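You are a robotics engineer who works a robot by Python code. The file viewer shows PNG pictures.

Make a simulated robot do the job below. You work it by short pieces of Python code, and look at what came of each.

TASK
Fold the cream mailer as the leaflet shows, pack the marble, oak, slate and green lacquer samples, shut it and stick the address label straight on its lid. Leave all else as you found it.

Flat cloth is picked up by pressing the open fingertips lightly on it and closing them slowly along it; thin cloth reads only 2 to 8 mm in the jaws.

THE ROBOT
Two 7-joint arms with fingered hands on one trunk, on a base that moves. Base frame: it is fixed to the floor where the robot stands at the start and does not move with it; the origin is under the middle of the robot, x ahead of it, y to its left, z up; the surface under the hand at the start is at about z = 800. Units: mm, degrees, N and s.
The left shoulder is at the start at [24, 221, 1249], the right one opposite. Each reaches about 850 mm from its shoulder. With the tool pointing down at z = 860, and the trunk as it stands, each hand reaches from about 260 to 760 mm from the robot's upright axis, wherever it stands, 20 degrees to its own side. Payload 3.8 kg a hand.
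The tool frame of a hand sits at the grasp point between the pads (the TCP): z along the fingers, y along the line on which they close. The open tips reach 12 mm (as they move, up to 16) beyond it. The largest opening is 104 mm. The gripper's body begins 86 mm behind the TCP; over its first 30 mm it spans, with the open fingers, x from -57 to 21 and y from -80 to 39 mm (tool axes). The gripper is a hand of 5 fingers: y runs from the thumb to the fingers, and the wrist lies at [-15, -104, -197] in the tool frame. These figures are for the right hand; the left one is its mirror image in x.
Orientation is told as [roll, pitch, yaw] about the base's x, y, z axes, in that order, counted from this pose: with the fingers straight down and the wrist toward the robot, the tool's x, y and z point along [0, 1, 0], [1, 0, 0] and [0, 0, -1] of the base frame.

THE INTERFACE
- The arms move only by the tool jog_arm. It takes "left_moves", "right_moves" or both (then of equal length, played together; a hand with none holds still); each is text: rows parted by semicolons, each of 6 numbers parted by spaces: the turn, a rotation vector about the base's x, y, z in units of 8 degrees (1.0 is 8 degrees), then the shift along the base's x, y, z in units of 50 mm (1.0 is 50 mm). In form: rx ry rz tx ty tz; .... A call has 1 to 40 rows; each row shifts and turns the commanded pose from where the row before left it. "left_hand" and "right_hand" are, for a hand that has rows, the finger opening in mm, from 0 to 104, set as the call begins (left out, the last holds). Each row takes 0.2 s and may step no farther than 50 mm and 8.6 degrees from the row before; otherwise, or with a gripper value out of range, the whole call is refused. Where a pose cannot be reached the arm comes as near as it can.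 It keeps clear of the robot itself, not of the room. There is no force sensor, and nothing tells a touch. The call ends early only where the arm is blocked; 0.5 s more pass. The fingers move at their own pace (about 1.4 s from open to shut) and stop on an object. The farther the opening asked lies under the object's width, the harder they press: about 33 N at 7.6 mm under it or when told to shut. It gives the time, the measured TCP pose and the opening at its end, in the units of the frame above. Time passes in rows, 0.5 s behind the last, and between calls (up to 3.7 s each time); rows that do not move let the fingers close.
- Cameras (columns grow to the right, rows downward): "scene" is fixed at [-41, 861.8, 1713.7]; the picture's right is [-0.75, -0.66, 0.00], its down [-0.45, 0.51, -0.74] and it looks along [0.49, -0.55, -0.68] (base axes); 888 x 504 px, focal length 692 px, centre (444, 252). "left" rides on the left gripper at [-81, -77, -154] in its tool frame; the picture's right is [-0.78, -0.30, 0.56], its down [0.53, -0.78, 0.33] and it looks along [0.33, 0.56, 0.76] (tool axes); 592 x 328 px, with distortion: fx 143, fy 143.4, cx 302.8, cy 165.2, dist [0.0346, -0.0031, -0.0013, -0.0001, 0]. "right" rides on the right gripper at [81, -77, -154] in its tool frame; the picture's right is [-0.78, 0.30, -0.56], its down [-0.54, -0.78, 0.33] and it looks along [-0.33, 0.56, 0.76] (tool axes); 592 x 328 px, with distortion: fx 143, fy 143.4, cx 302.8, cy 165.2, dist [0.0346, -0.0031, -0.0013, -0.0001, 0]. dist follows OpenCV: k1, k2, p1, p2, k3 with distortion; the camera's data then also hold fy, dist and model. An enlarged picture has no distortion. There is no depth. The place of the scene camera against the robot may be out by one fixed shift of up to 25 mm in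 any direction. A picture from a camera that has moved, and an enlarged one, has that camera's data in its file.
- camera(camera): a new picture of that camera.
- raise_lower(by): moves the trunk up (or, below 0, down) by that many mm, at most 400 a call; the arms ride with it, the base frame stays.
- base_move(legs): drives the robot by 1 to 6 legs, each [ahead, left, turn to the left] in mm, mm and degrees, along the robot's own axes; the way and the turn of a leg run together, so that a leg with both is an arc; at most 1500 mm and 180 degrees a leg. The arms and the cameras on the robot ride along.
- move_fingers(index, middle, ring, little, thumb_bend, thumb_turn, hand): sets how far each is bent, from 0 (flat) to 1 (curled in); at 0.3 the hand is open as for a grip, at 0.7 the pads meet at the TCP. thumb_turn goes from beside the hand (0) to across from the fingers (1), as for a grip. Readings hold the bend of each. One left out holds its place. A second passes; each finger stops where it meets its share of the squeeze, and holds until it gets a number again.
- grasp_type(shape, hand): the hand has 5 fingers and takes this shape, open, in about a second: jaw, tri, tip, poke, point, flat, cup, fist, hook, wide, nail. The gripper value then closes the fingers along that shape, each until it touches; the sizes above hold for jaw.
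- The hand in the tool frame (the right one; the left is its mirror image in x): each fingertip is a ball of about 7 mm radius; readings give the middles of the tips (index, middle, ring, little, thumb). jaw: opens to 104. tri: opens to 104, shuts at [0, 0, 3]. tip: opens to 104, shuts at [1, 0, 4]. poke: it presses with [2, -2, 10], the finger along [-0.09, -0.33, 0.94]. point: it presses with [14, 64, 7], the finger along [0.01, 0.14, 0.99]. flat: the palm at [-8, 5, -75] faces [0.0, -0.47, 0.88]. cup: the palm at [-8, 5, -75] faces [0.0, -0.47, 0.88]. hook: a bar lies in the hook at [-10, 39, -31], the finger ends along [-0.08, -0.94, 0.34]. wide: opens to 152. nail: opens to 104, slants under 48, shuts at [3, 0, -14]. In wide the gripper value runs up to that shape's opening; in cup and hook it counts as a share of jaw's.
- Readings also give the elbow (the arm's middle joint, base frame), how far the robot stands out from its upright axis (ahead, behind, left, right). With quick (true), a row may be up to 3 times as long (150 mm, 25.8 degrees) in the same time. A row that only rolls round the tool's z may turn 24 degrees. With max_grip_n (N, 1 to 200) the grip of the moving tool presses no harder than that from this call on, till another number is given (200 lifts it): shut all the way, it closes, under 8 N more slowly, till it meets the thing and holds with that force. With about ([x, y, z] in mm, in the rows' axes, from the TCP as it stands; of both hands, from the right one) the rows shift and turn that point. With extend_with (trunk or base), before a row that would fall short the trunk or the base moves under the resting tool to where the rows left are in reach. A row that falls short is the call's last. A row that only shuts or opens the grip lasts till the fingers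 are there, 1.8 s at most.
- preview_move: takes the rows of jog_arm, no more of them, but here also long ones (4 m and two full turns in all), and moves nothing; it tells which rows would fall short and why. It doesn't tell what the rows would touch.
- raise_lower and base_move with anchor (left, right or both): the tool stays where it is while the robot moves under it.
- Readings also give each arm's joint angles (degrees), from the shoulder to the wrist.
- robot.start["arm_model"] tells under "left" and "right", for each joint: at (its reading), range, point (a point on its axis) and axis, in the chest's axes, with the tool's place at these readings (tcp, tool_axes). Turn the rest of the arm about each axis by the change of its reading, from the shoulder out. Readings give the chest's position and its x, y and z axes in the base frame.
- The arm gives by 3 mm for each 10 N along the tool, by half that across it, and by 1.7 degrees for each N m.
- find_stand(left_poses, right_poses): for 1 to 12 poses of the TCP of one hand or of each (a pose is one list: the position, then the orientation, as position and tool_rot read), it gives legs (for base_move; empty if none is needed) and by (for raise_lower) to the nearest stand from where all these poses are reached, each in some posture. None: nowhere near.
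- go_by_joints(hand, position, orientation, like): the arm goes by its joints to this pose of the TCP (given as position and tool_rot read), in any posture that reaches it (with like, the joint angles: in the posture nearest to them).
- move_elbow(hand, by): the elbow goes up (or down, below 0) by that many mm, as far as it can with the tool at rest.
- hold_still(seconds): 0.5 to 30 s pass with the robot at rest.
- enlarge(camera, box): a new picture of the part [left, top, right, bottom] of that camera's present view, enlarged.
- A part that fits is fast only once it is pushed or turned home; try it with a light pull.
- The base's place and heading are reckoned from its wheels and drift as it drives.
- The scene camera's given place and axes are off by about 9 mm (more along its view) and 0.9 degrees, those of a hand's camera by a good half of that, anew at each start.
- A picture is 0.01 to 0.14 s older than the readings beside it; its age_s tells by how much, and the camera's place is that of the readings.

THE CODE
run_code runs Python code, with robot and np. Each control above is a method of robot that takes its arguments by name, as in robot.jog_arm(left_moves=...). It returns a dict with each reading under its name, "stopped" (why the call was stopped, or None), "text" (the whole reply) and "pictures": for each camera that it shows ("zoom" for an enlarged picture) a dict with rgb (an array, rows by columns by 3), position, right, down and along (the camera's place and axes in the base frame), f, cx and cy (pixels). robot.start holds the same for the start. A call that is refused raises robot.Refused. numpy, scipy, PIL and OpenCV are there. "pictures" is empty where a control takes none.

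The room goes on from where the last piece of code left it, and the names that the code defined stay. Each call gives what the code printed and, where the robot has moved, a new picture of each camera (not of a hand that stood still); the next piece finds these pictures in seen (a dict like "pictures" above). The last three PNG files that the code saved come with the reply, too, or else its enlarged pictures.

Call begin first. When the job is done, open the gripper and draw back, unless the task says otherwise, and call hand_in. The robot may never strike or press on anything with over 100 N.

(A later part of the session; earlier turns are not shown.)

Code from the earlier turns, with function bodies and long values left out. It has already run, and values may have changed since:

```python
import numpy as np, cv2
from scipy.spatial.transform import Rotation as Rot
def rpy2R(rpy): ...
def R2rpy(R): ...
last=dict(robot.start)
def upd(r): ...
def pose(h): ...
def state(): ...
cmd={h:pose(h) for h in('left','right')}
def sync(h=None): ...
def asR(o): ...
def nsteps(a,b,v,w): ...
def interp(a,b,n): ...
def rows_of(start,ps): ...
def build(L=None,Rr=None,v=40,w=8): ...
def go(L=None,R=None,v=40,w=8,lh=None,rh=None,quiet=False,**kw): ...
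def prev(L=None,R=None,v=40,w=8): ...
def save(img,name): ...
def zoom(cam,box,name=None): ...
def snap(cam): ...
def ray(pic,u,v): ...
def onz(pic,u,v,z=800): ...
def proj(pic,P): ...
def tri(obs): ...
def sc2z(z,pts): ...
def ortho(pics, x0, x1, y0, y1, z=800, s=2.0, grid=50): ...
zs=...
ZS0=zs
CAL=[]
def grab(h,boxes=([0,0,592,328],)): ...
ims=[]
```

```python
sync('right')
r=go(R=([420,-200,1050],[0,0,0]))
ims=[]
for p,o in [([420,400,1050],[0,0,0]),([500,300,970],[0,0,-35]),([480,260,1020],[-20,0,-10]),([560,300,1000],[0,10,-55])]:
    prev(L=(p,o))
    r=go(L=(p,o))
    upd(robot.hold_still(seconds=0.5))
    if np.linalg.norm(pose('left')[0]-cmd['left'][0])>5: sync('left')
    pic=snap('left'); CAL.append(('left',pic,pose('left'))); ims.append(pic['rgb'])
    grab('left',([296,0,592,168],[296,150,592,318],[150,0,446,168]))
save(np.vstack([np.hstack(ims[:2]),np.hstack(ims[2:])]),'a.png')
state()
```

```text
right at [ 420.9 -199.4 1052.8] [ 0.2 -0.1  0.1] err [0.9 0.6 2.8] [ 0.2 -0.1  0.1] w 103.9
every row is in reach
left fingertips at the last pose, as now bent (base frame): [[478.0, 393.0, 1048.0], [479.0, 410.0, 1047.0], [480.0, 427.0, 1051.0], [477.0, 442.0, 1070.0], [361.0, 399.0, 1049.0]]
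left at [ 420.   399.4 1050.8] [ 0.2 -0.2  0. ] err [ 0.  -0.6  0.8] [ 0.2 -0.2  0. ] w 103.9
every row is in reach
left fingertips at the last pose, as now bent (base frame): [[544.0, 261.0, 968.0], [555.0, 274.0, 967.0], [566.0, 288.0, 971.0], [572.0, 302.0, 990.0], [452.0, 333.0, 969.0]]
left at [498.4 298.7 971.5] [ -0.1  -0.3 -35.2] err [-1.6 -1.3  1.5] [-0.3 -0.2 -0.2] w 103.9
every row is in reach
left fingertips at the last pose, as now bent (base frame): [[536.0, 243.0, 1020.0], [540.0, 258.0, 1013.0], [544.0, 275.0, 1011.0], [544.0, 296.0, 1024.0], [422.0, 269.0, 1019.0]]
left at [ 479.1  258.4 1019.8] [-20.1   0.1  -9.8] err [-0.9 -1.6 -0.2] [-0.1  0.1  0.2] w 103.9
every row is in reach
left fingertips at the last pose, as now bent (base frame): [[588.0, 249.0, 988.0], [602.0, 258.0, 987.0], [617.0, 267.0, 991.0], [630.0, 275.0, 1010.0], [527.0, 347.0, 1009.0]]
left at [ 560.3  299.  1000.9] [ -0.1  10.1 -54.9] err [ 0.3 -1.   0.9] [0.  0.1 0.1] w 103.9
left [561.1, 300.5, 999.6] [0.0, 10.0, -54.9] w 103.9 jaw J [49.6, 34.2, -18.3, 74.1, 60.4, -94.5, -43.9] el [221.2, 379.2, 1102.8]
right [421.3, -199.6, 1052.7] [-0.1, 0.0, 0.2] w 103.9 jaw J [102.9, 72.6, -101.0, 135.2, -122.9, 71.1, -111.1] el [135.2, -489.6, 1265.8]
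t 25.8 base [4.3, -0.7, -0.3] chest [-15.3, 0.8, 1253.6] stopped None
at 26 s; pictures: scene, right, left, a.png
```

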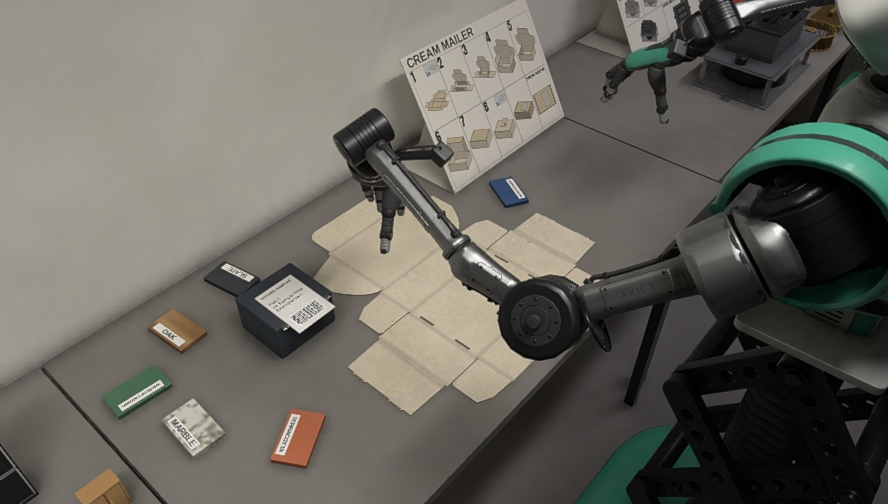

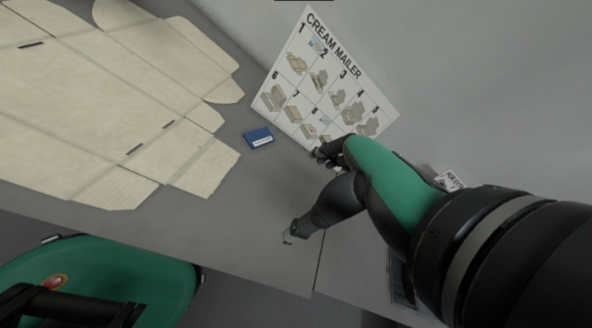

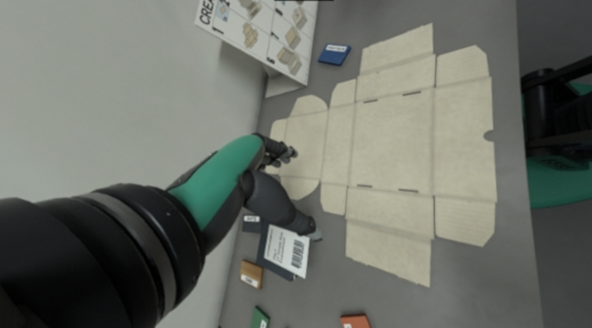

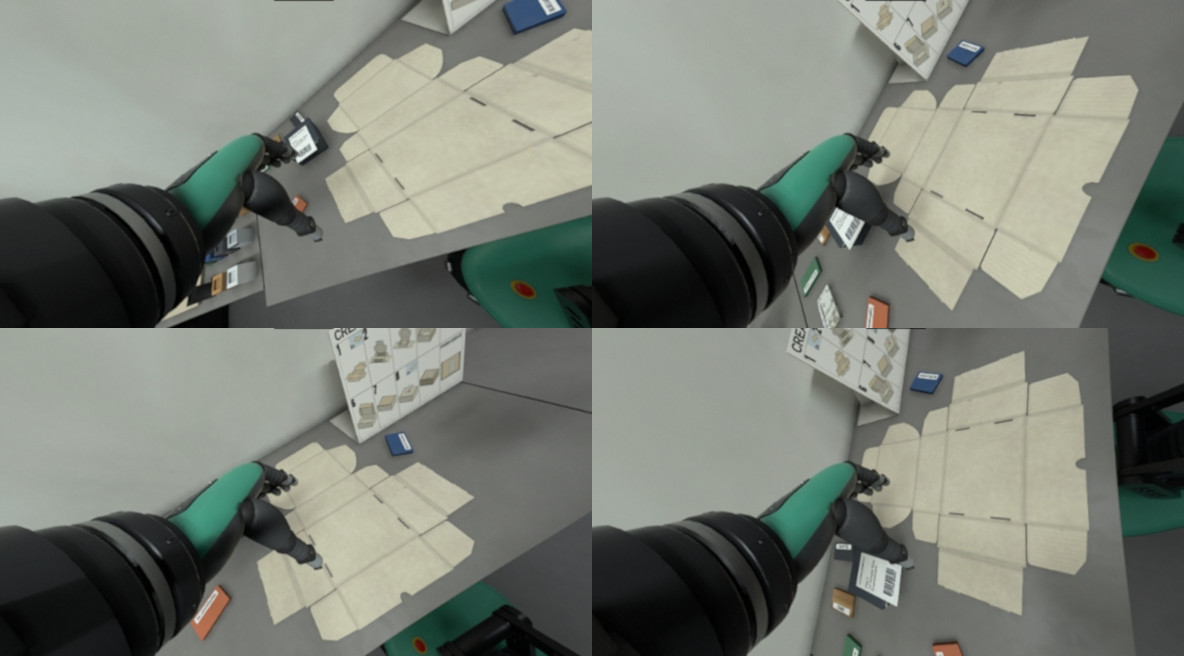

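```python
from scipy.optimize import least_squares
T=ortho(ZS0,280,920,-140,500,s=2,grid=0)
Tg=cv2.GaussianBlur(cv2.cvtColor(T,cv2.COLOR_RGB2GRAY).astype('f4'),(0,0),1.0)
FE=np.array([(456,793),(458,956),(882,790),(883,952),(672,1165),(134,735),(135,1020),(1202,728),(1205,1012),(304,607),(307,1145),(1031,603),(1035,1137),(300,717),(300,1034),(1038,715),(1040,1029),(459,275),(868,275),(1000,327),(480,145),(845,143),(455,568),(880,568)])
FW=np.stack([920-FE[:,1]/2,500-FE[:,0]/2,np.full(len(FE),800.)],1)
def corr(pic,d):
    # d: 6-vector in camera axes (rotvec deg, shift mm)
    A=np.array([pic['right'],pic['down'],pic['along']],float).T
    U,_,Vt=np.linalg.svd(A);A=U@Vt
    B=A@Rot.from_rotvec(np.radians(d[:3])).as_matrix()
    q=dict(pic);q['right'],q['down'],q['along']=B.T;q['position']=np.array(pic['position'])+A@d[3:6];return q
def match(pic,pred,z,hw=36,sr=50,thr=0.85):
    obs=[]
    for i,(u,v) in enumerate(FE):
        c=pred[i]; rr=(hw+sr)/2
        uv=proj(pic,c)[0]; h,w=pic['rgb'].shape[:2]
        if not(25<uv[0]<w-25 and 25<uv[1]<h-25) or (c-pic['position'])@pic['along']<20: continue
        im=ortho(pic,c[0]-rr,c[0]+rr+1e-6,c[1]-rr,c[1]+rr+1e-6,z=z,s=2,grid=0)
        g=cv2.cvtColor(im,cv2.COLOR_RGB2GRAY).astype('f4')
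        t=Tg[v-hw:v+hw,u-hw:u+hw]
        m=cv2.matchTemplate(g,t,cv2.TM_CCOEFF_NORMED);_,mx,_,(a,b)=cv2.minMaxLoc(m)
        if mx<thr or not(0<a<m.shape[1]-1 and 0<b<m.shape[0]-1): continue
        da=0.5*(m[b,a-1]-m[b,a+1])/(m[b,a-1]-2*mx+m[b,a+1]);db=0.5*(m[b-1,a]-m[b+1,a])/(m[b-1,a]-2*mx+m[b+1,a])
        p=np.array([c[0]+rr-(b+db+hw)/2,c[1]+rr-(a+da+hw)/2,z])
        obs.append((i,proj(pic,p)[0],p))
    return obs
OBS=[]
for h,pic,ps in CAL:
    if pic.get('dist') is not None: continue
    o=match(pic,FW,800)
    if o: print(h,len(o),np.median([p-FW[i] for i,_,p in o],0),np.std([p-FW[i] for i,_,p in o],0))
    OBS+=[(h,pic,i,uv) for i,uv,_ in o]
print(len(OBS))
```

```text
right 11 [-8.1  2.5  0. ] [0.4 2.3 0. ]
right 8 [-10.6   3.3   0. ] [0.9 2.  0. ]
right 7 [-8.1  1.9  0. ] [0.4 1.3 0. ]
right 9 [-6.6 10.9  0. ] [0.9 1.4 0. ]
right 6 [-10.7   6.1   0. ] [1.3 2.4 0. ]
right 7 [-6.4  9.8  0. ] [1.2 1.8 0. ]
right 6 [-10.2   2.5   0. ] [0.6 1.4 0. ]
right 9 [-10.6   4.8   0. ] [1.5 1.6 0. ]
right 7 [-10.3   1.6   0. ] [0.5 2.  0. ]
right 9 [-9.8  9.3  0. ] [0.7 0.8 0. ]
right 9 [-12.4   6.2   0. ] [0.9 1.3 0. ]
right 8 [-9.6  8.9  0. ] [0.5 1.  0. ]
left 14 [-7.9  3.9  0. ] [1.1 1.8 0. ]
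left 6 [-6.8  8.9  0. ] [0.9 0.6 0. ]
left 9 [-7.1  4.3  0. ] [0.6 2.1 0. ]
left 11 [-8.8 -2.1  0. ] [1.  1.5 0. ]
left 7 [-7.   2.5  0. ] [0.7 0.9 0. ]
left 9 [-8.1 -2.8  0. ] [0.9 1.5 0. ]
left 7 [-7.8  3.4  0. ] [0.7 0.9 0. ]
left 7 [-8.2  6.5  0. ] [1.3 1.2 0. ]
left 8 [-7.7  3.   0. ] [1.3 0.8 0. ]
left 10 [-12.9  -1.6   0. ] [0.7 1.6 0. ]
left 9 [-10.4   1.1   0. ] [0.6 1.1 0. ]
left 11 [-12.8  -2.7   0. ] [0.6 1.4 0. ]
204
at 26 s; pictures: none, as the robot has not moved
```

```python
OBS2=OBS+[('scene',ZS0[0],i,proj(ZS0[0],FW[i])[0]) for i in range(len(FE))]
nF=len(FE)
def unpack(x): return dict(left=x[0:6],right=x[6:12],scene=x[12:18]),x[18],x[19:].reshape(nF,2)
groups={}
for h,pic,i,uv in OBS2: groups.setdefault(id(pic),[h,pic,[],[]]); groups[id(pic)][2].append(i); groups[id(pic)][3].append(uv)
def res(x):
    D,z,P=unpack(x); out=[]
    for h,pic,ii,uv in groups.values():
        X=np.c_[P[ii],np.full(len(ii),z)]
        q=corr(pic,D[h]); dist=np.linalg.norm(X-q['position'],axis=1)
        out.append(((proj(q,X)-np.array(uv))*(dist/pic['f'])[:,None]).ravel()/(0.4 if h=='scene' else 1))
    out.append(x[0:12]/np.array([.5,.5,.5,4,4,4]*2)); out.append(x[12:18]/np.array([1,1,1,20,20,20]))
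    return np.concatenate(out)
x0=np.r_[np.zeros(18),801,(FW[:,:2]+[-9,3]).ravel()]
sol=least_squares(res,x0,loss='soft_l1')
D,zb,PB=unpack(sol.x)
np.set_printoptions(precision=2)
print(D,zb,np.sqrt(np.mean(sol.fun**2)))
cov=np.linalg.inv(sol.jac.T@sol.jac); print(np.sqrt(np.diag(cov))[:21])
print(np.c_[PB,PB-FW[:,:2]])
np.set_printoptions(precision=1)
def C(pic,cam): return corr(pic,D[cam])
_zoom,_snap=zoom,snap
def zoom(cam,box,name=None): return C(_zoom(cam,box,name),cam)
def snap(cam): return C(_snap(cam),cam)
save(ortho([C(z,'scene') for z in ZS0],270,910,-140,500,z=zb,s=2),'a.png')
```

```text
{'left': array([-0.35, -0.02, -0.28,  3.87,  3.07, -5.78]), 'right': array([ 0.41, -0.53, -0.17, -2.18,  3.19, -1.78]), 'scene': array([ 0.16,  0.47, -0.09, -0.58, 10.08,  0.52])} 807.8789230334812 0.7193920539907759
[0.06 0.07 0.05 0.56 0.73 0.6  0.07 0.08 0.07 0.62 0.74 0.58 0.07 0.08 0.05 1.78 1.72 1.89 1.07 0.4  0.37]
[[505.61 277.2  -17.89   5.2 ]
 [425.4  276.47 -16.6    5.47]
 [506.84  66.18 -18.16   7.18]
 [427.13  65.86 -16.87   7.36]
 [322.33 170.92 -15.17   6.92]
 [534.23 436.25 -18.27   3.25]
 [394.23 436.38 -15.77   3.88]
 [537.28 -92.85 -18.72   8.15]
 [397.01 -93.97 -16.99   8.53]
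 [596.84 352.25 -19.66   4.25]
 [332.36 351.67 -15.14   5.17]
 [598.91  -7.93 -19.59   7.57]
 [335.93  -9.52 -15.57   7.98]
 [543.08 354.14 -18.42   4.14]
 [387.18 354.89 -15.82   4.89]
 [543.72 -11.37 -18.78   7.63]
 [388.86 -11.99 -16.64   8.01]
 [760.18 274.82 -22.32   4.32]
 [760.07  72.47 -22.43   6.47]
 [734.69   7.3  -21.81   7.3 ]
 [823.62 264.73 -23.88   4.73]
 [825.01  83.91 -23.49   6.41]
 [616.2  277.08 -19.8    4.58]
 [616.04  66.86 -19.96   6.86]]
at 26 s; pictures: a.png
```

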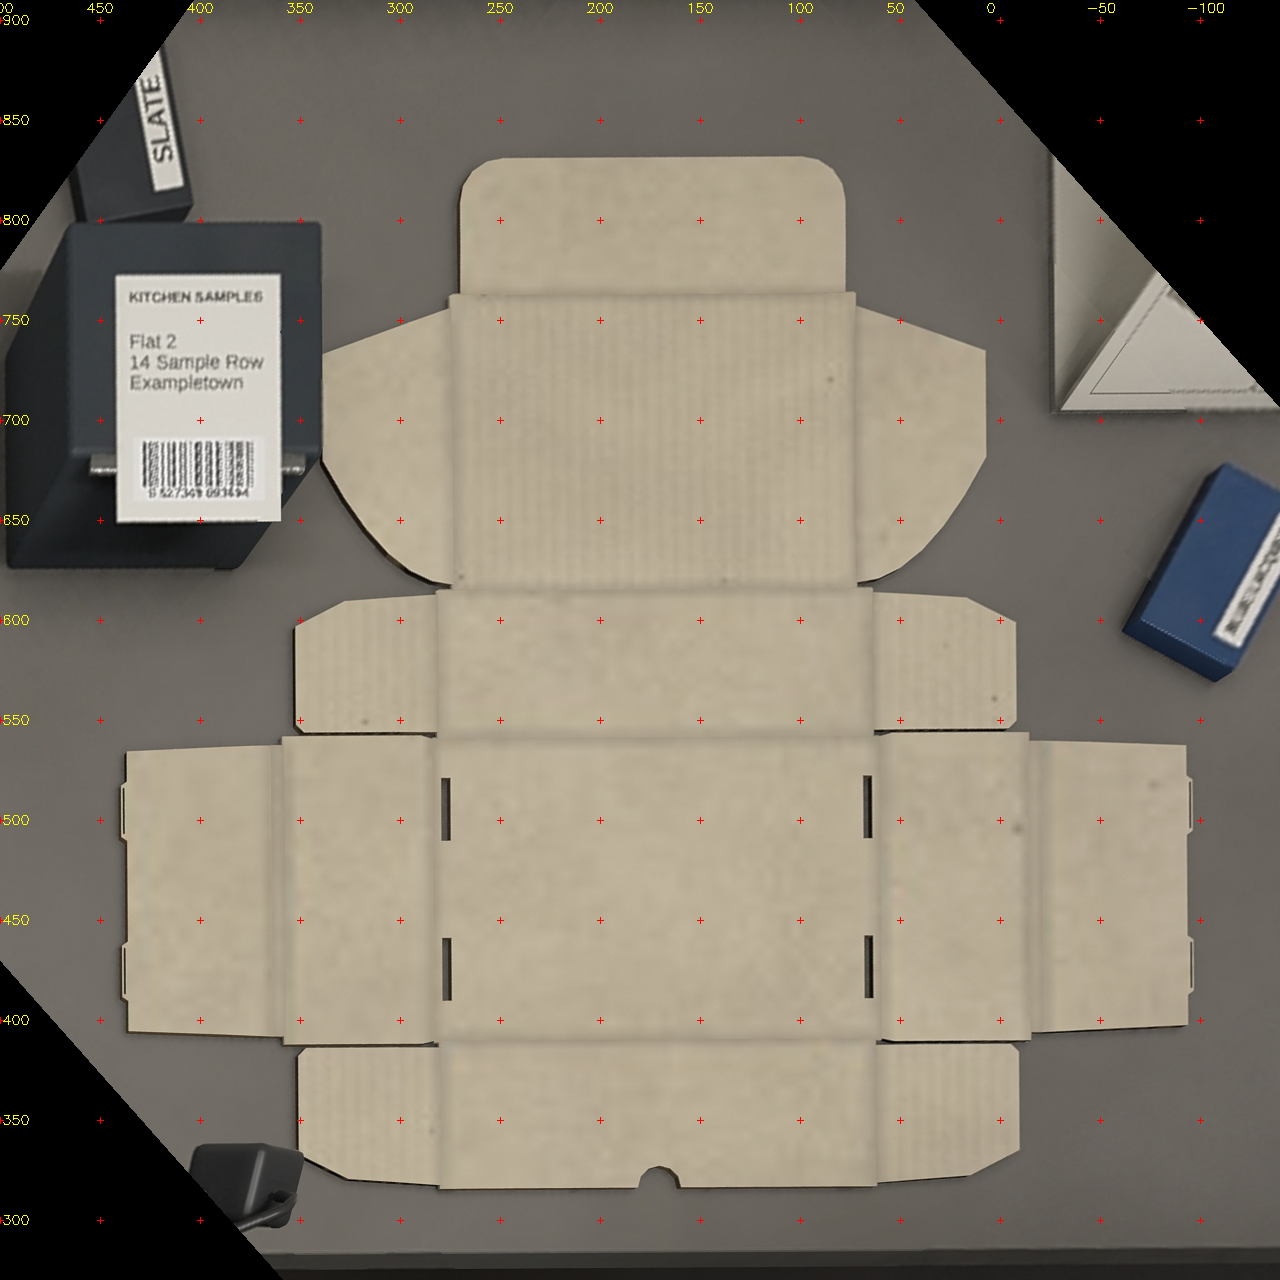

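```python
r=go(L=[([450,500,1050],[0,0,0]),([230,680,1000],[0,0,30])])
r=go(R=([470,120,900],[0,0,0]))
r=upd(robot.grasp_type(shape='nail',hand='right')); print(r['right_fingertips'],r['right_bend'],r['right_grip_width'])
def zat(cam,P,half=74,name=None):
    base=C(robot.start['pictures']['scene'],'scene') if cam=='scene' else snap(cam)
    u,v=proj(base,P)[0]; H,W=base['rgb'].shape[:2]
    hw=half; hh=half*H/W
    u=np.clip(u,hw,W-hw); v=np.clip(v,hh,H-hh)
    return zoom(cam,[u-hw,v-hh,u+hw,v+hh],name)
ims=[]
for w in (104,48,25,0):
    r=go(R=[(None,None)]*4,rh=w,quiet=True); print(w,r['right_grip_width'],r['right_fingertips'],r['right_bend'])
    ims.append(zat('scene',[470,120,920])['rgb'])
save(np.vstack([np.hstack(ims[:2]),np.hstack(ims[2:])]),'a.png')
state()
```

```text
left at [229.  681.2 999.4] [-0.3 -0.2 29.9] err [-1.   1.2 -0.6] [-0.2 -0.3 -0.1] w 103.9
right at [470.2 116.3 901.2] [-0.1  0.   0.2] err [ 0.2 -3.7  1.2] [-0.1 -0.   0.2] w 103.9
[[0.9, 57.9, 2.3], [-9.1, -4.3, -45.8], [-25.3, -6.6, -52.2], [-37.3, -8.8, -56.9], [0.3, -58.3, 2.3]] [0.31, 0.92, 0.93, 0.93, 0.3, 0.97] 103.3
104 104.2 [[1.0, 58.1, 2.1], [-8.9, -4.6, -46.9], [-25.3, -6.9, -54.8], [-36.0, -7.5, -61.8], [-0.2, -60.2, 2.4]] [0.3, 0.93, 0.95, 0.96, 0.3, 0.97]
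48 47.9 [[1.7, 31.5, -14.3], [-8.9, -4.6, -46.9], [-25.3, -6.9, -54.8], [-37.3, -7.4, -62.1], [1.2, -32.4, -13.7]] [0.6, 0.93, 0.95, 0.96, 0.38, 1.0]
25 24.5 [[2.2, 18.6, -13.8], [-8.9, -4.6, -46.9], [-25.3, -6.9, -54.8], [-35.9, -8.4, -60.4], [1.9, -21.4, -14.7]] [0.71, 0.93, 0.95, 0.96, 0.5, 1.0]
0 0.0 [[4.2, 2.7, -14.3], [-8.9, -4.3, -52.9], [-24.9, -6.6, -60.6], [-36.5, -7.7, -66.7], [2.1, -6.9, -14.4]] [0.77, 0.97, 0.99, 1.0, 0.51, 1.0]
left [229.7, 679.3, 999.7] [-0.2, -0.2, 29.9] w 103.9 jaw J [-14.9, 34.7, 71.0, 102.1, 47.2, -89.3, -17.2] el [-31.2, 410.5, 1029.3]
right [470.3, 116.7, 901.2] [-0.1, -0.1, 0.2] w 0.0 nail J [84.1, 3.2, -105.3, 86.4, -136.6, 74.4, -83.7] el [313.7, -207.7, 1193.1]
t 40.3 base [4.3, -0.7, -0.3] chest [-14.4, 0.5, 1249.2] stopped None
at 41 s; pictures: scene, right, left, a.png
```

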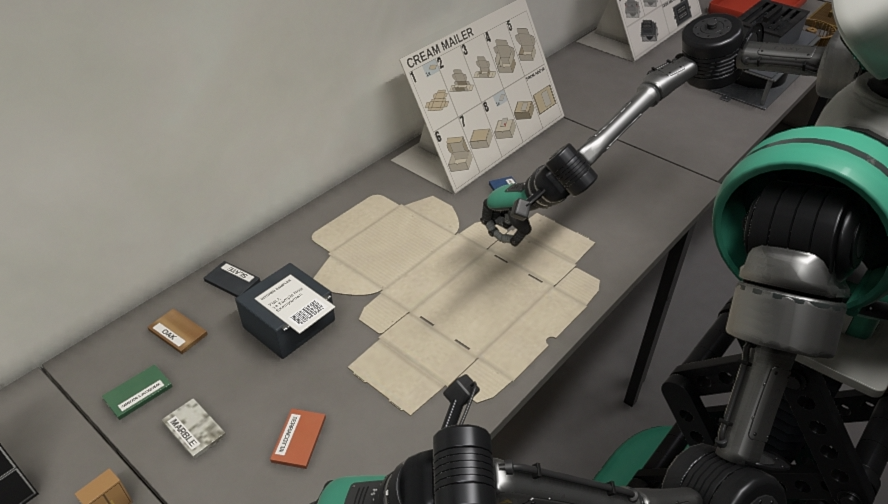

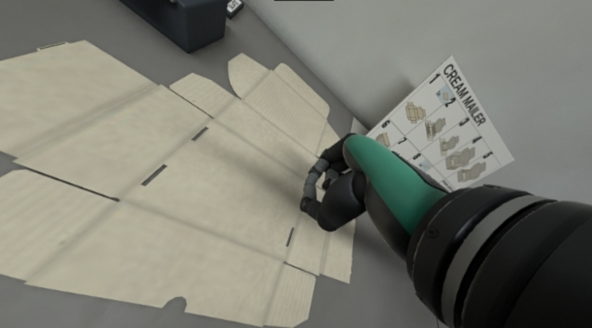

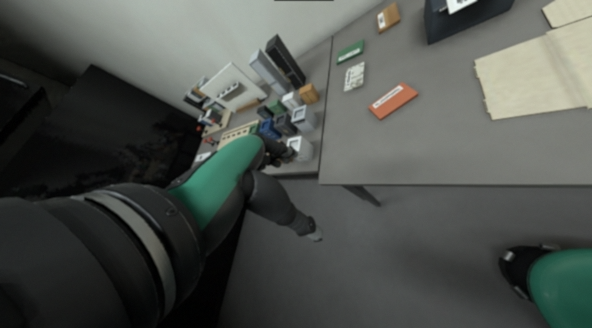

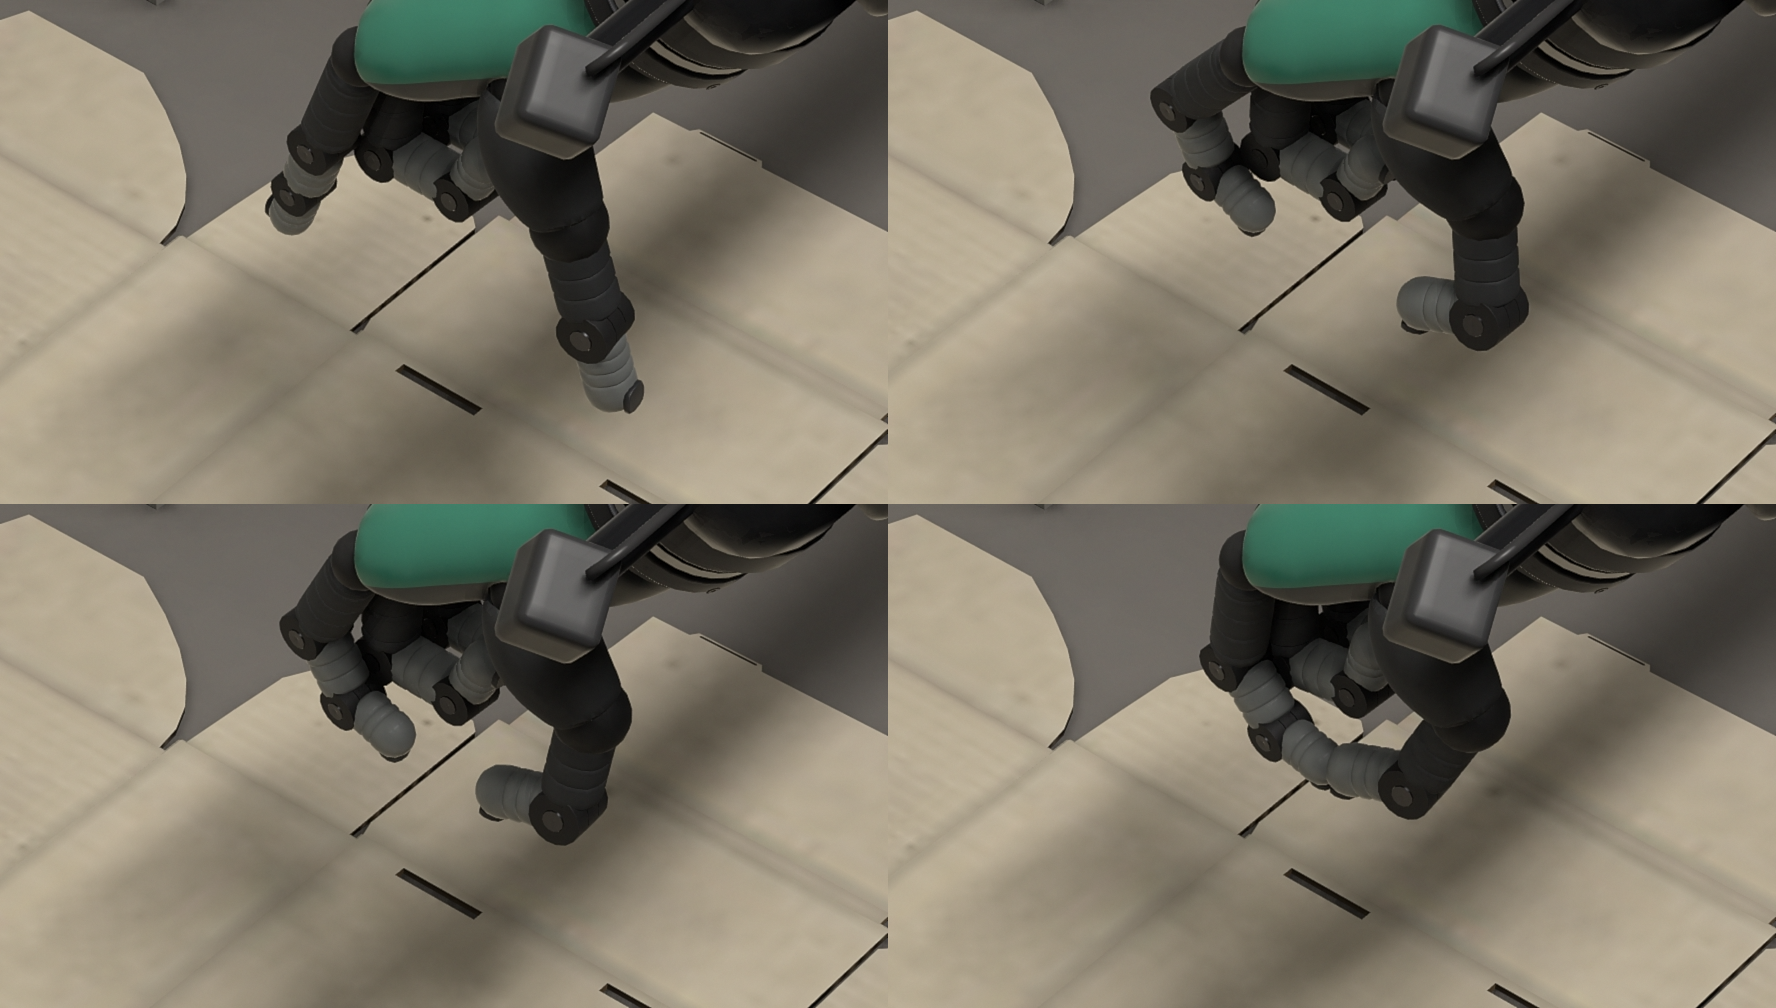

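```python
sync('right')
go(R=([470,120,930],[0,0,0]),rh=104)
ims=[]
for s in ('poke','point','flat','hook'):
    r=upd(robot.grasp_type(shape=s,hand='right')); print(s,r['right_fingertips'],r['right_bend'])
    ims.append(zat('scene',[470,120,980],half=100)['rgb'])
save(np.vstack([np.hstack(ims[:2]),np.hstack(ims[2:])]),'a.png')
r=upd(robot.grasp_type(shape='jaw',hand='right'))
FT={}
ims=[]
for b in (0,0.1,0.2,0.3,0.4,0.5,0.6,0.7):
    r=upd(robot.move_fingers(hand='right',index=b,middle=1,ring=1,little=1,thumb_bend=b,thumb_turn=0 if b>0.35 else 1)); print(b,r['right_fingertips'],r['right_bend']); FT[b]=r['right_fingertips']
    if b in(0,0.2,0.4,0.7): ims.append(zat('scene',[470,120,980],half=100)['rgb'])
save(np.vstack([np.hstack(ims[:2]),np.hstack(ims[2:])]),'b.png')
```

```text
right at [470.5 122.4 931.2] [-0.1 -0.1  0.2] err [0.5 2.4 1.2] [-0.1 -0.1  0.2] w 89.6
poke [[2.1, 3.9, 3.7], [-8.9, -4.0, -42.2], [-24.7, -5.8, -51.0], [-37.3, -8.4, -56.4], [14.0, 0.9, -37.8]] [0.68, 0.9, 0.92, 0.93, 1.0, 0.89]
point [[14.1, 64.8, -1.0], [-9.4, -7.9, -51.8], [-25.1, -9.9, -56.4], [-38.0, -9.1, -61.0], [19.0, 32.2, -27.5]] [0.27, 0.96, 0.96, 0.96, 1.0, 0.56]
flat [[12.3, 92.7, -20.4], [-10.8, 97.6, -10.9], [-32.1, 91.6, -18.2], [-55.8, 66.7, -26.7], [42.3, 55.8, -46.7]] [0.04, 0.06, 0.05, 0.16, 0.33, 0.28]
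hook [[8.1, 34.3, -16.3], [-10.2, 38.8, -9.7], [-27.6, 35.0, -12.6], [-47.5, 25.8, -29.2], [49.5, 50.4, -43.9]] [0.58, 0.5, 0.53, 0.61, 0.34, 0.13]
0 [[10.9, 95.2, -23.1], [-9.8, -2.3, -12.6], [-26.5, -4.2, -9.8], [-38.7, 0.1, -14.8], [2.2, -77.7, -7.0]] [0.01, 0.77, 0.75, 0.74, 0.0, 0.99]
0.1 [[9.1, 84.8, -13.8], [-9.7, -13.7, -51.0], [-22.8, -22.0, -47.0], [-32.4, -19.7, -40.1], [1.5, -75.8, -6.3]] [0.1, 0.96, 0.92, 0.87, 0.08, 0.96]
0.2 [[7.9, 72.8, -4.1], [-9.4, -6.8, -56.8], [-25.0, -8.8, -62.8], [-34.4, -16.1, -60.1], [0.9, -67.8, -2.5]] [0.2, 1.0, 1.0, 0.95, 0.15, 0.97]
0.3 [[7.0, 53.7, 4.1], [-9.4, -6.8, -56.8], [-25.0, -8.8, -62.8], [-35.8, -8.8, -66.0], [0.8, -60.5, 1.2]] [0.33, 1.0, 1.0, 1.0, 0.34, 0.97]
0.4 [[5.3, 56.9, 3.2], [-9.4, -6.8, -56.8], [-25.0, -8.8, -62.8], [-35.8, -8.8, -66.0], [37.9, -49.0, -2.3]] [0.32, 1.0, 1.0, 1.0, 0.36, 0.85]
0.5 [[6.1, 32.7, 4.0], [-9.4, -6.8, -56.8], [-25.0, -8.8, -62.8], [-35.8, -8.8, -66.0], [58.0, -33.3, -10.8]] [0.5, 1.0, 1.0, 1.0, 0.41, 0.63]
0.6 [[6.2, 19.6, 3.9], [-9.4, -6.8, -56.8], [-25.0, -8.8, -62.8], [-35.8, -8.8, -66.0], [77.0, -16.1, -26.3]] [0.6, 1.0, 1.0, 1.0, 0.39, 0.45]
0.7 [[5.8, 7.3, 4.2], [-9.4, -6.8, -56.8], [-25.0, -8.8, -62.8], [-35.8, -8.8, -66.0], [90.1, 13.8, -57.0]] [0.7, 1.0, 1.0, 1.0, 0.74, 0.08]
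at 60 s; pictures: scene, right, a.png, b.png
```

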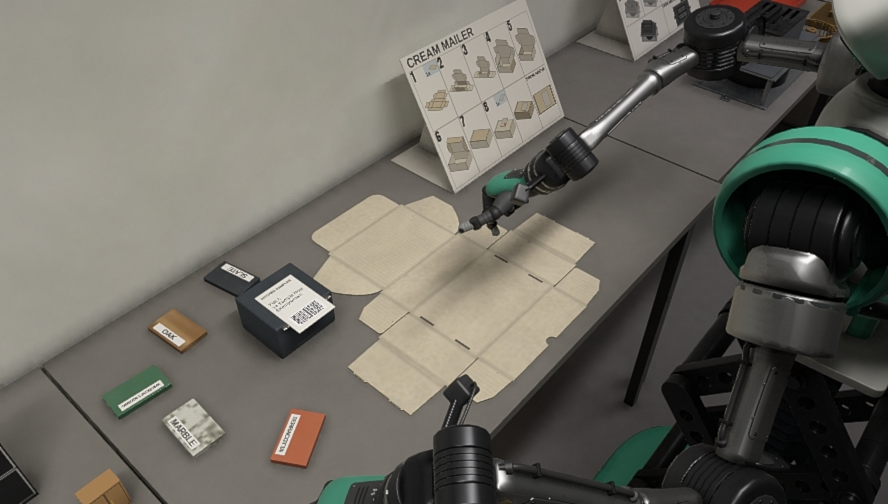

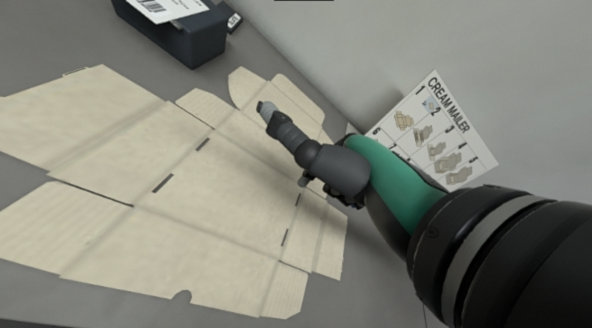

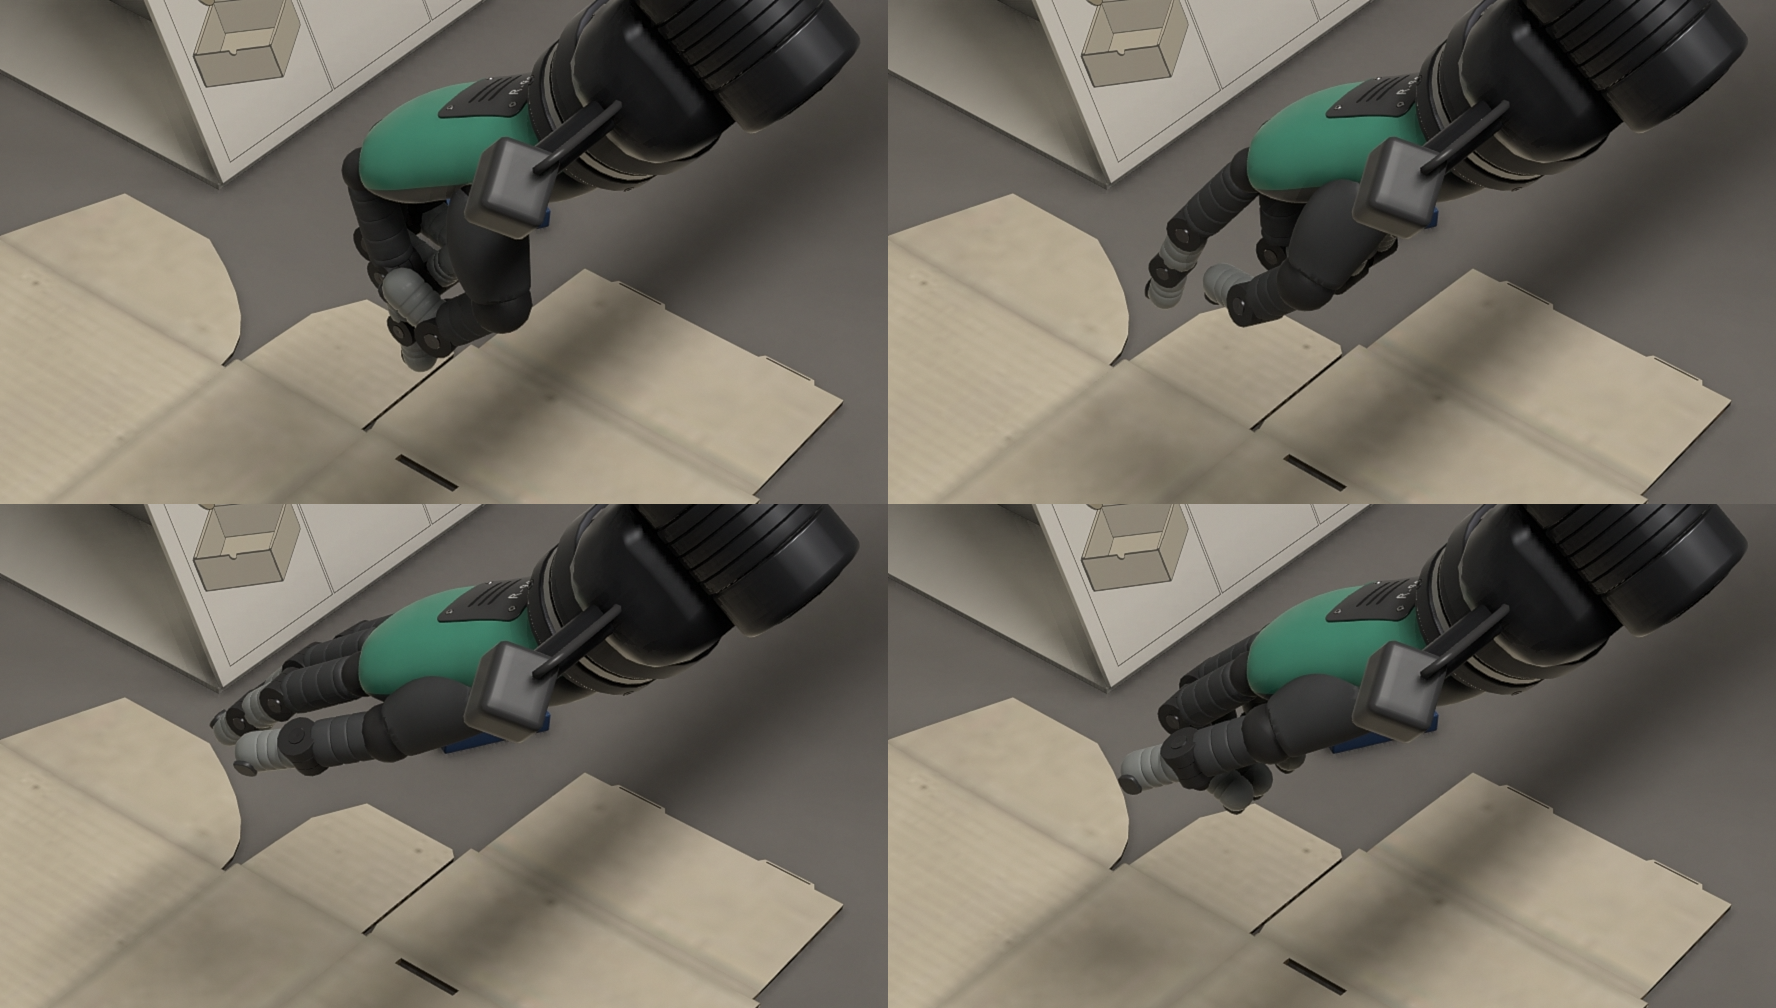

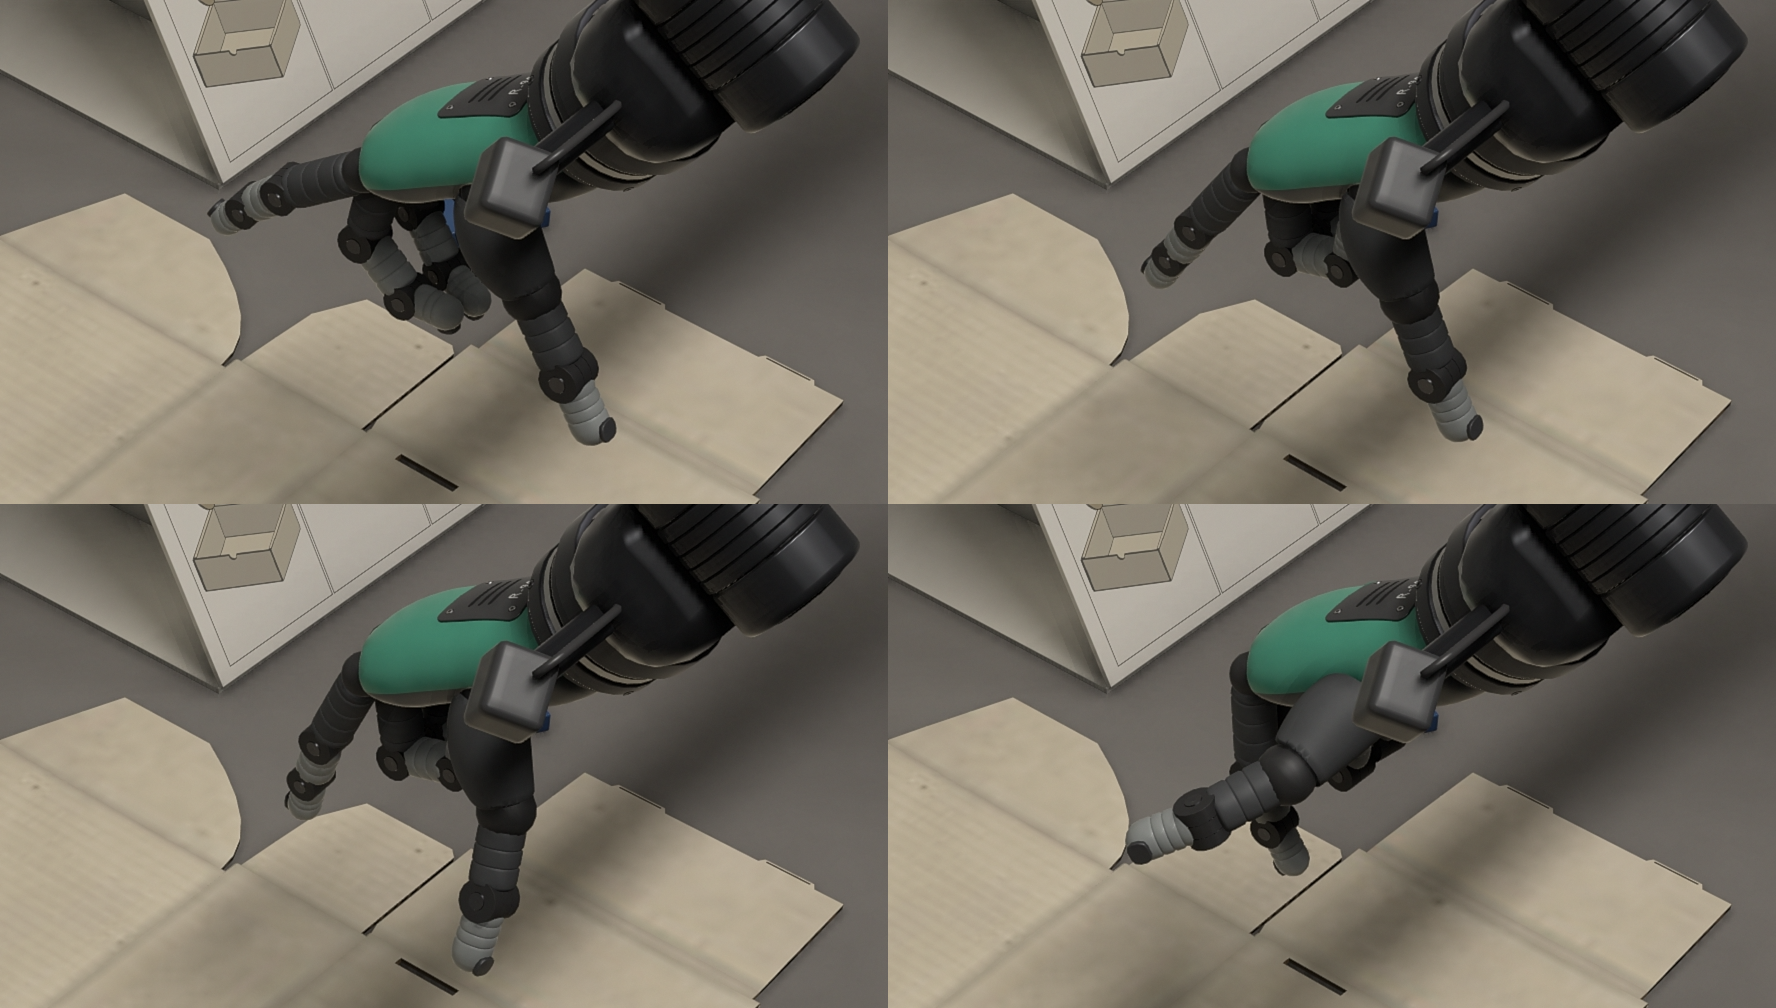

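```python
def tips(h):
    p,R=pose(h); return p+np.array(last[h+'_fingertips'])@R.T
def wait(s=0.5): return upd(robot.hold_still(seconds=s))
def fix(h,n=1):
    # in free air: take the measured pose as truth and move onto the wanted one
    for _ in range(n):
        tg=cmd[h]; sync(h); go(**{('L' if h=='left' else 'R'):(tg[0],tg[1])},quiet=True)
upd(robot.grasp_type(shape='tip',hand='right')); wait(1.5)
go(R=([465,150,830],[0,0,0])); fix('right')
print(last['right_fingertips'])
for z in range(824,808,-2):
    go(R=([465,150,z],[0,0,0]),quiet=True)
    p,R=pose('right'); t=tips('right'); print(z,p,last['right_tool_rot'],t[0],t[4],last['right_bend'])
    if p[2]-z>3: break
go(R=([465,150,840],[0,0,0]))
```

```text
right at [465.7 153.7 830.9] [-0.1  0.   0.2] err [0.7 3.7 0.9] [-0.1 -0.   0.2] w 103.5
[[-0.7, 57.6, 1.9], [-9.3, -4.3, -47.2], [-24.7, -6.4, -55.8], [-36.3, -7.5, -60.6], [-0.6, -59.9, 1.9]]
824 [465.1 147.8 823.5] [0.0, 0.1, -0.3] [522.7 146.8 821.5] [405.2 147.5 821.7] [0.3, 0.93, 0.95, 0.96, 0.3, 0.97]
822 [464.8 149.3 821.8] [0.0, 0.1, -0.3] [522.4 148.3 819.8] [404.9 149.  820. ] [0.3, 0.93, 0.95, 0.96, 0.3, 0.97]
820 [464.6 150.  818.2] [0.0, 0.1, -0.3] [522.2 149.  816.2] [404.7 149.7 816.4] [0.3, 0.93, 0.95, 0.96, 0.3, 0.97]
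818 [465.8 148.6 815.6] [0.0, 0.1, -0.3] [523.4 147.6 813.6] [405.9 148.3 813.8] [0.3, 0.93, 0.95, 0.96, 0.3, 0.97]
816 [466.3 149.  813.3] [0.0, 0.1, -0.3] [523.9 148.  811.3] [406.4 148.7 811.5] [0.3, 0.93, 0.95, 0.96, 0.3, 0.97]
814 [465.1 148.2 812.4] [0.0, 0.1, -0.3] [522.7 147.2 810.4] [405.2 147.9 810.6] [0.3, 0.93, 0.95, 0.96, 0.3, 0.97]
812 [465.5 150.1 812.1] [0.0, 0.1, -0.3] [523.1 149.1 810.1] [405.6 149.8 810.3] [0.3, 0.93, 0.95, 0.96, 0.3, 0.97]
810 [463.8 149.8 810.3] [0.0, 0.0, -0.3] [521.4 148.8 808.4] [403.9 149.5 808.4] [0.3, 0.93, 0.95, 0.96, 0.33, 0.97]
right at [462.  151.9 839.6] [ 0.   0.  -0.3] err [-3.   1.9 -0.4] [-0.  -0.  -0.3] w 97.4
at 69 s; pictures: scene, right
```

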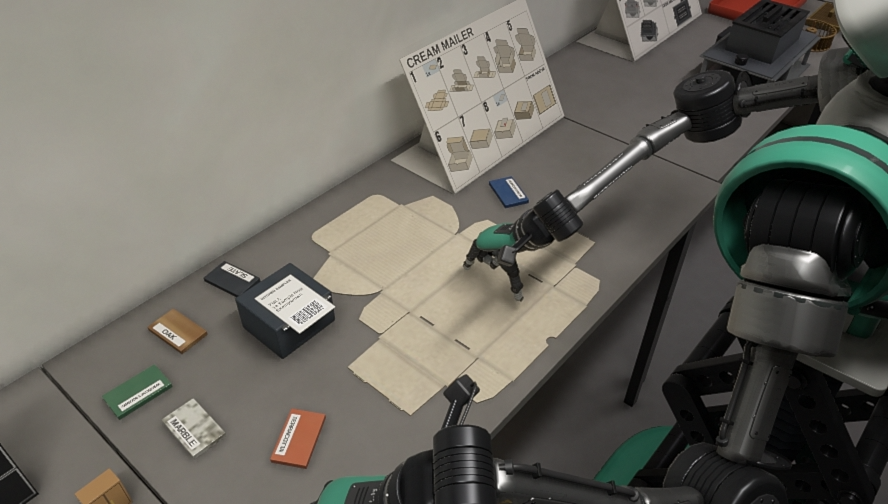

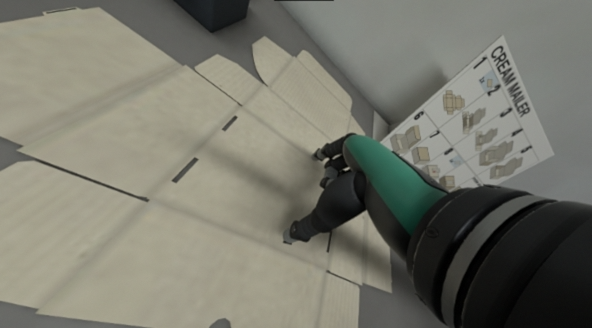

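```python
for i in range(5):
    r=wait(0.5); print(r['right_position'],r['right_tool_rot'],r['right_grip_width'],r['right_fingertips'][0],r['right_fingertips'][4],r['chest position'])
def mark(pic,pts,rad=7,col=(255,0,0),img=None):
    im=pic['rgb'].copy() if img is None else img
    for P in np.atleast_2d(pts):
        uv=proj(pic,P)[0]; d=(P-pic['position'])@pic['along']
        if d>0 and np.all(np.abs(uv)<5000): cv2.circle(im,(int(uv[0]*16),int(uv[1]*16)),int(rad*pic['f']/d*16),col,1,cv2.LINE_AA,4)
    return im
t=tips('right')
z1=zat('scene',t[[0,4]].mean(0)); z2=zat('right',t[0],half=50); z3=zat('right',t[4],half=50)
save(mark(z1,t[[0,4]]),'a.png'); save(np.hstack([mark(z2,t[[0,4]]),mark(z3,t[[0,4]])]),'b.png')
```

```text
[462.1, 152.0, 839.3] [0.0, 0.1, -0.3] 97.4 [-0.7, 57.6, 1.9] [0.2, -58.8, 0.9] [-15.0, 1.5, 1251.7]
[462.1, 152.0, 839.3] [0.0, 0.1, -0.3] 97.4 [-0.7, 57.6, 1.9] [0.2, -58.8, 0.9] [-15.0, 1.5, 1251.7]
[462.1, 152.0, 839.3] [0.0, 0.1, -0.3] 97.4 [-0.7, 57.6, 1.9] [0.2, -58.8, 0.9] [-15.0, 1.5, 1251.7]
[462.1, 152.0, 839.3] [0.0, 0.1, -0.3] 97.4 [-0.7, 57.6, 1.9] [0.2, -58.8, 0.9] [-15.0, 1.5, 1251.7]
[462.1, 152.0, 839.3] [0.0, 0.1, -0.3] 97.4 [-0.7, 57.6, 1.9] [0.2, -58.8, 0.9] [-15.0, 1.5, 1251.7]
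at 75 s; pictures: scene, a.png, b.png
```

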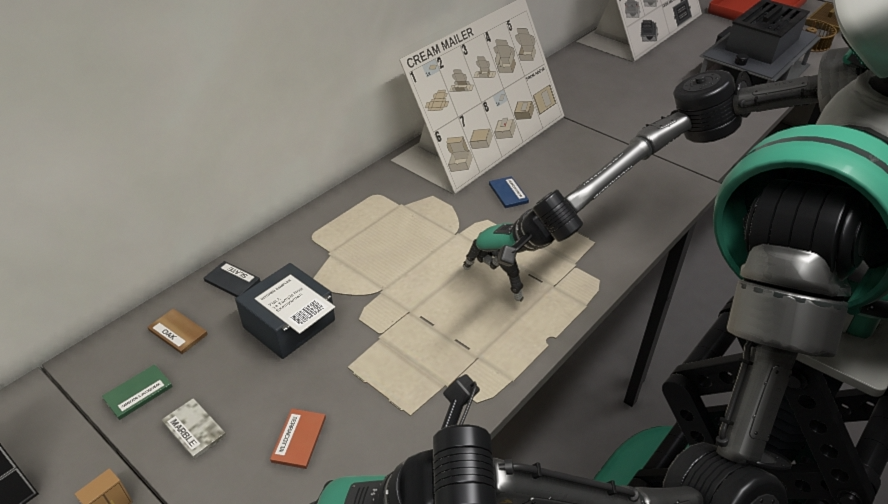

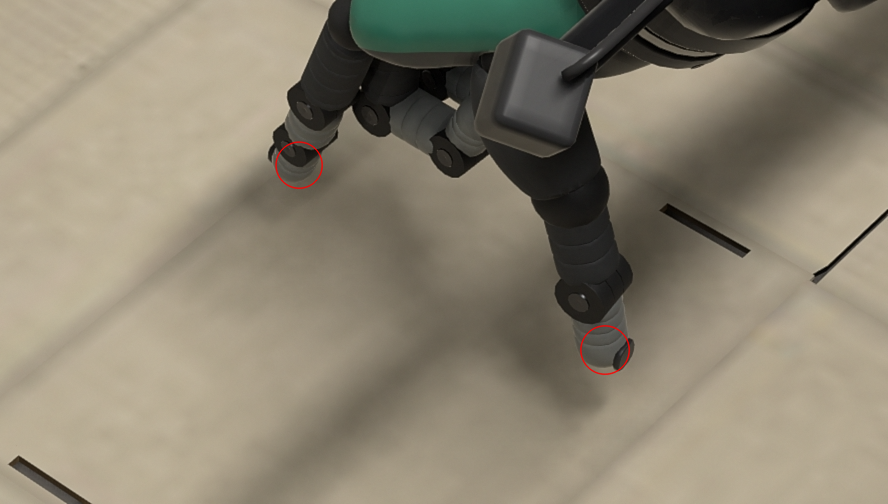

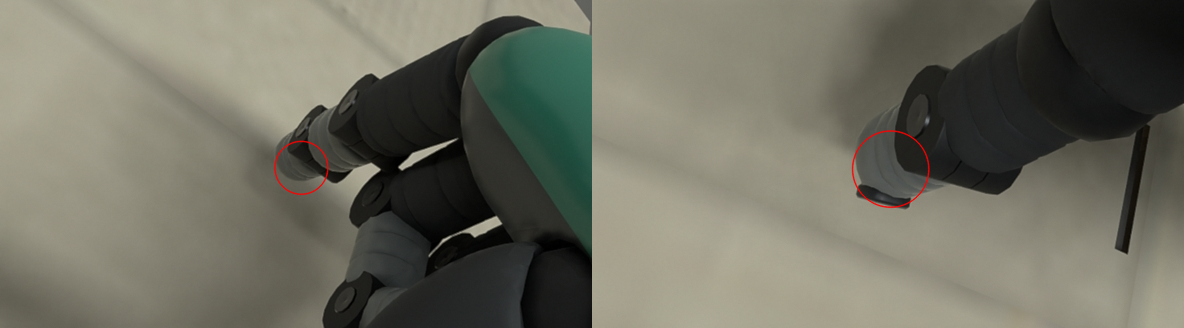

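```python
res0=res
sol=least_squares(lambda x:np.r_[res0(x),(x[18]-803.3)/0.1],sol.x,loss='soft_l1')
D0=D
D,zb,PB=unpack(sol.x); print(D,zb,np.sqrt(np.mean(sol.fun**2))); print(PB[:5])
t=tips('right')
z1=zat('scene',t[[0,4]].mean(0)); z2=zat('right',t[0],half=50); z3=zat('right',t[4],half=50)
save(np.hstack([mark(z2,t[[0,4]]),mark(z3,t[[0,4]])]),'b.png')
z4=zat('right',[388,283,803],half=50); z5=zat('right',[330,171,803],half=50); z6=zat('right',[425,277,803],half=50); z7=zat('right',[425,436,803],half=50)
save(np.vstack([np.hstack([z4['rgb'],z5['rgb']]),np.hstack([z6['rgb'],z7['rgb']])]),'a.png')
save(zat('scene',[400,400,803])['rgb'],'c.png')
```

```text
{'left': array([-0.3, -0.1, -0.3,  4.6,  4.8, -4.4]), 'right': array([ 0.4, -0.4, -0.2, -3.2,  4.6, -0.5]), 'scene': array([ 0.2,  0.5, -0.1, -1.9, 13. , -5.2])} 803.3444451136538 0.772056975818651
[[506.4 278. ]
 [425.6 277.3]
 [507.6  65.4]
 [427.2  65.2]
 [321.8 171. ]]
at 80 s; pictures: b.png, a.png, c.png
```

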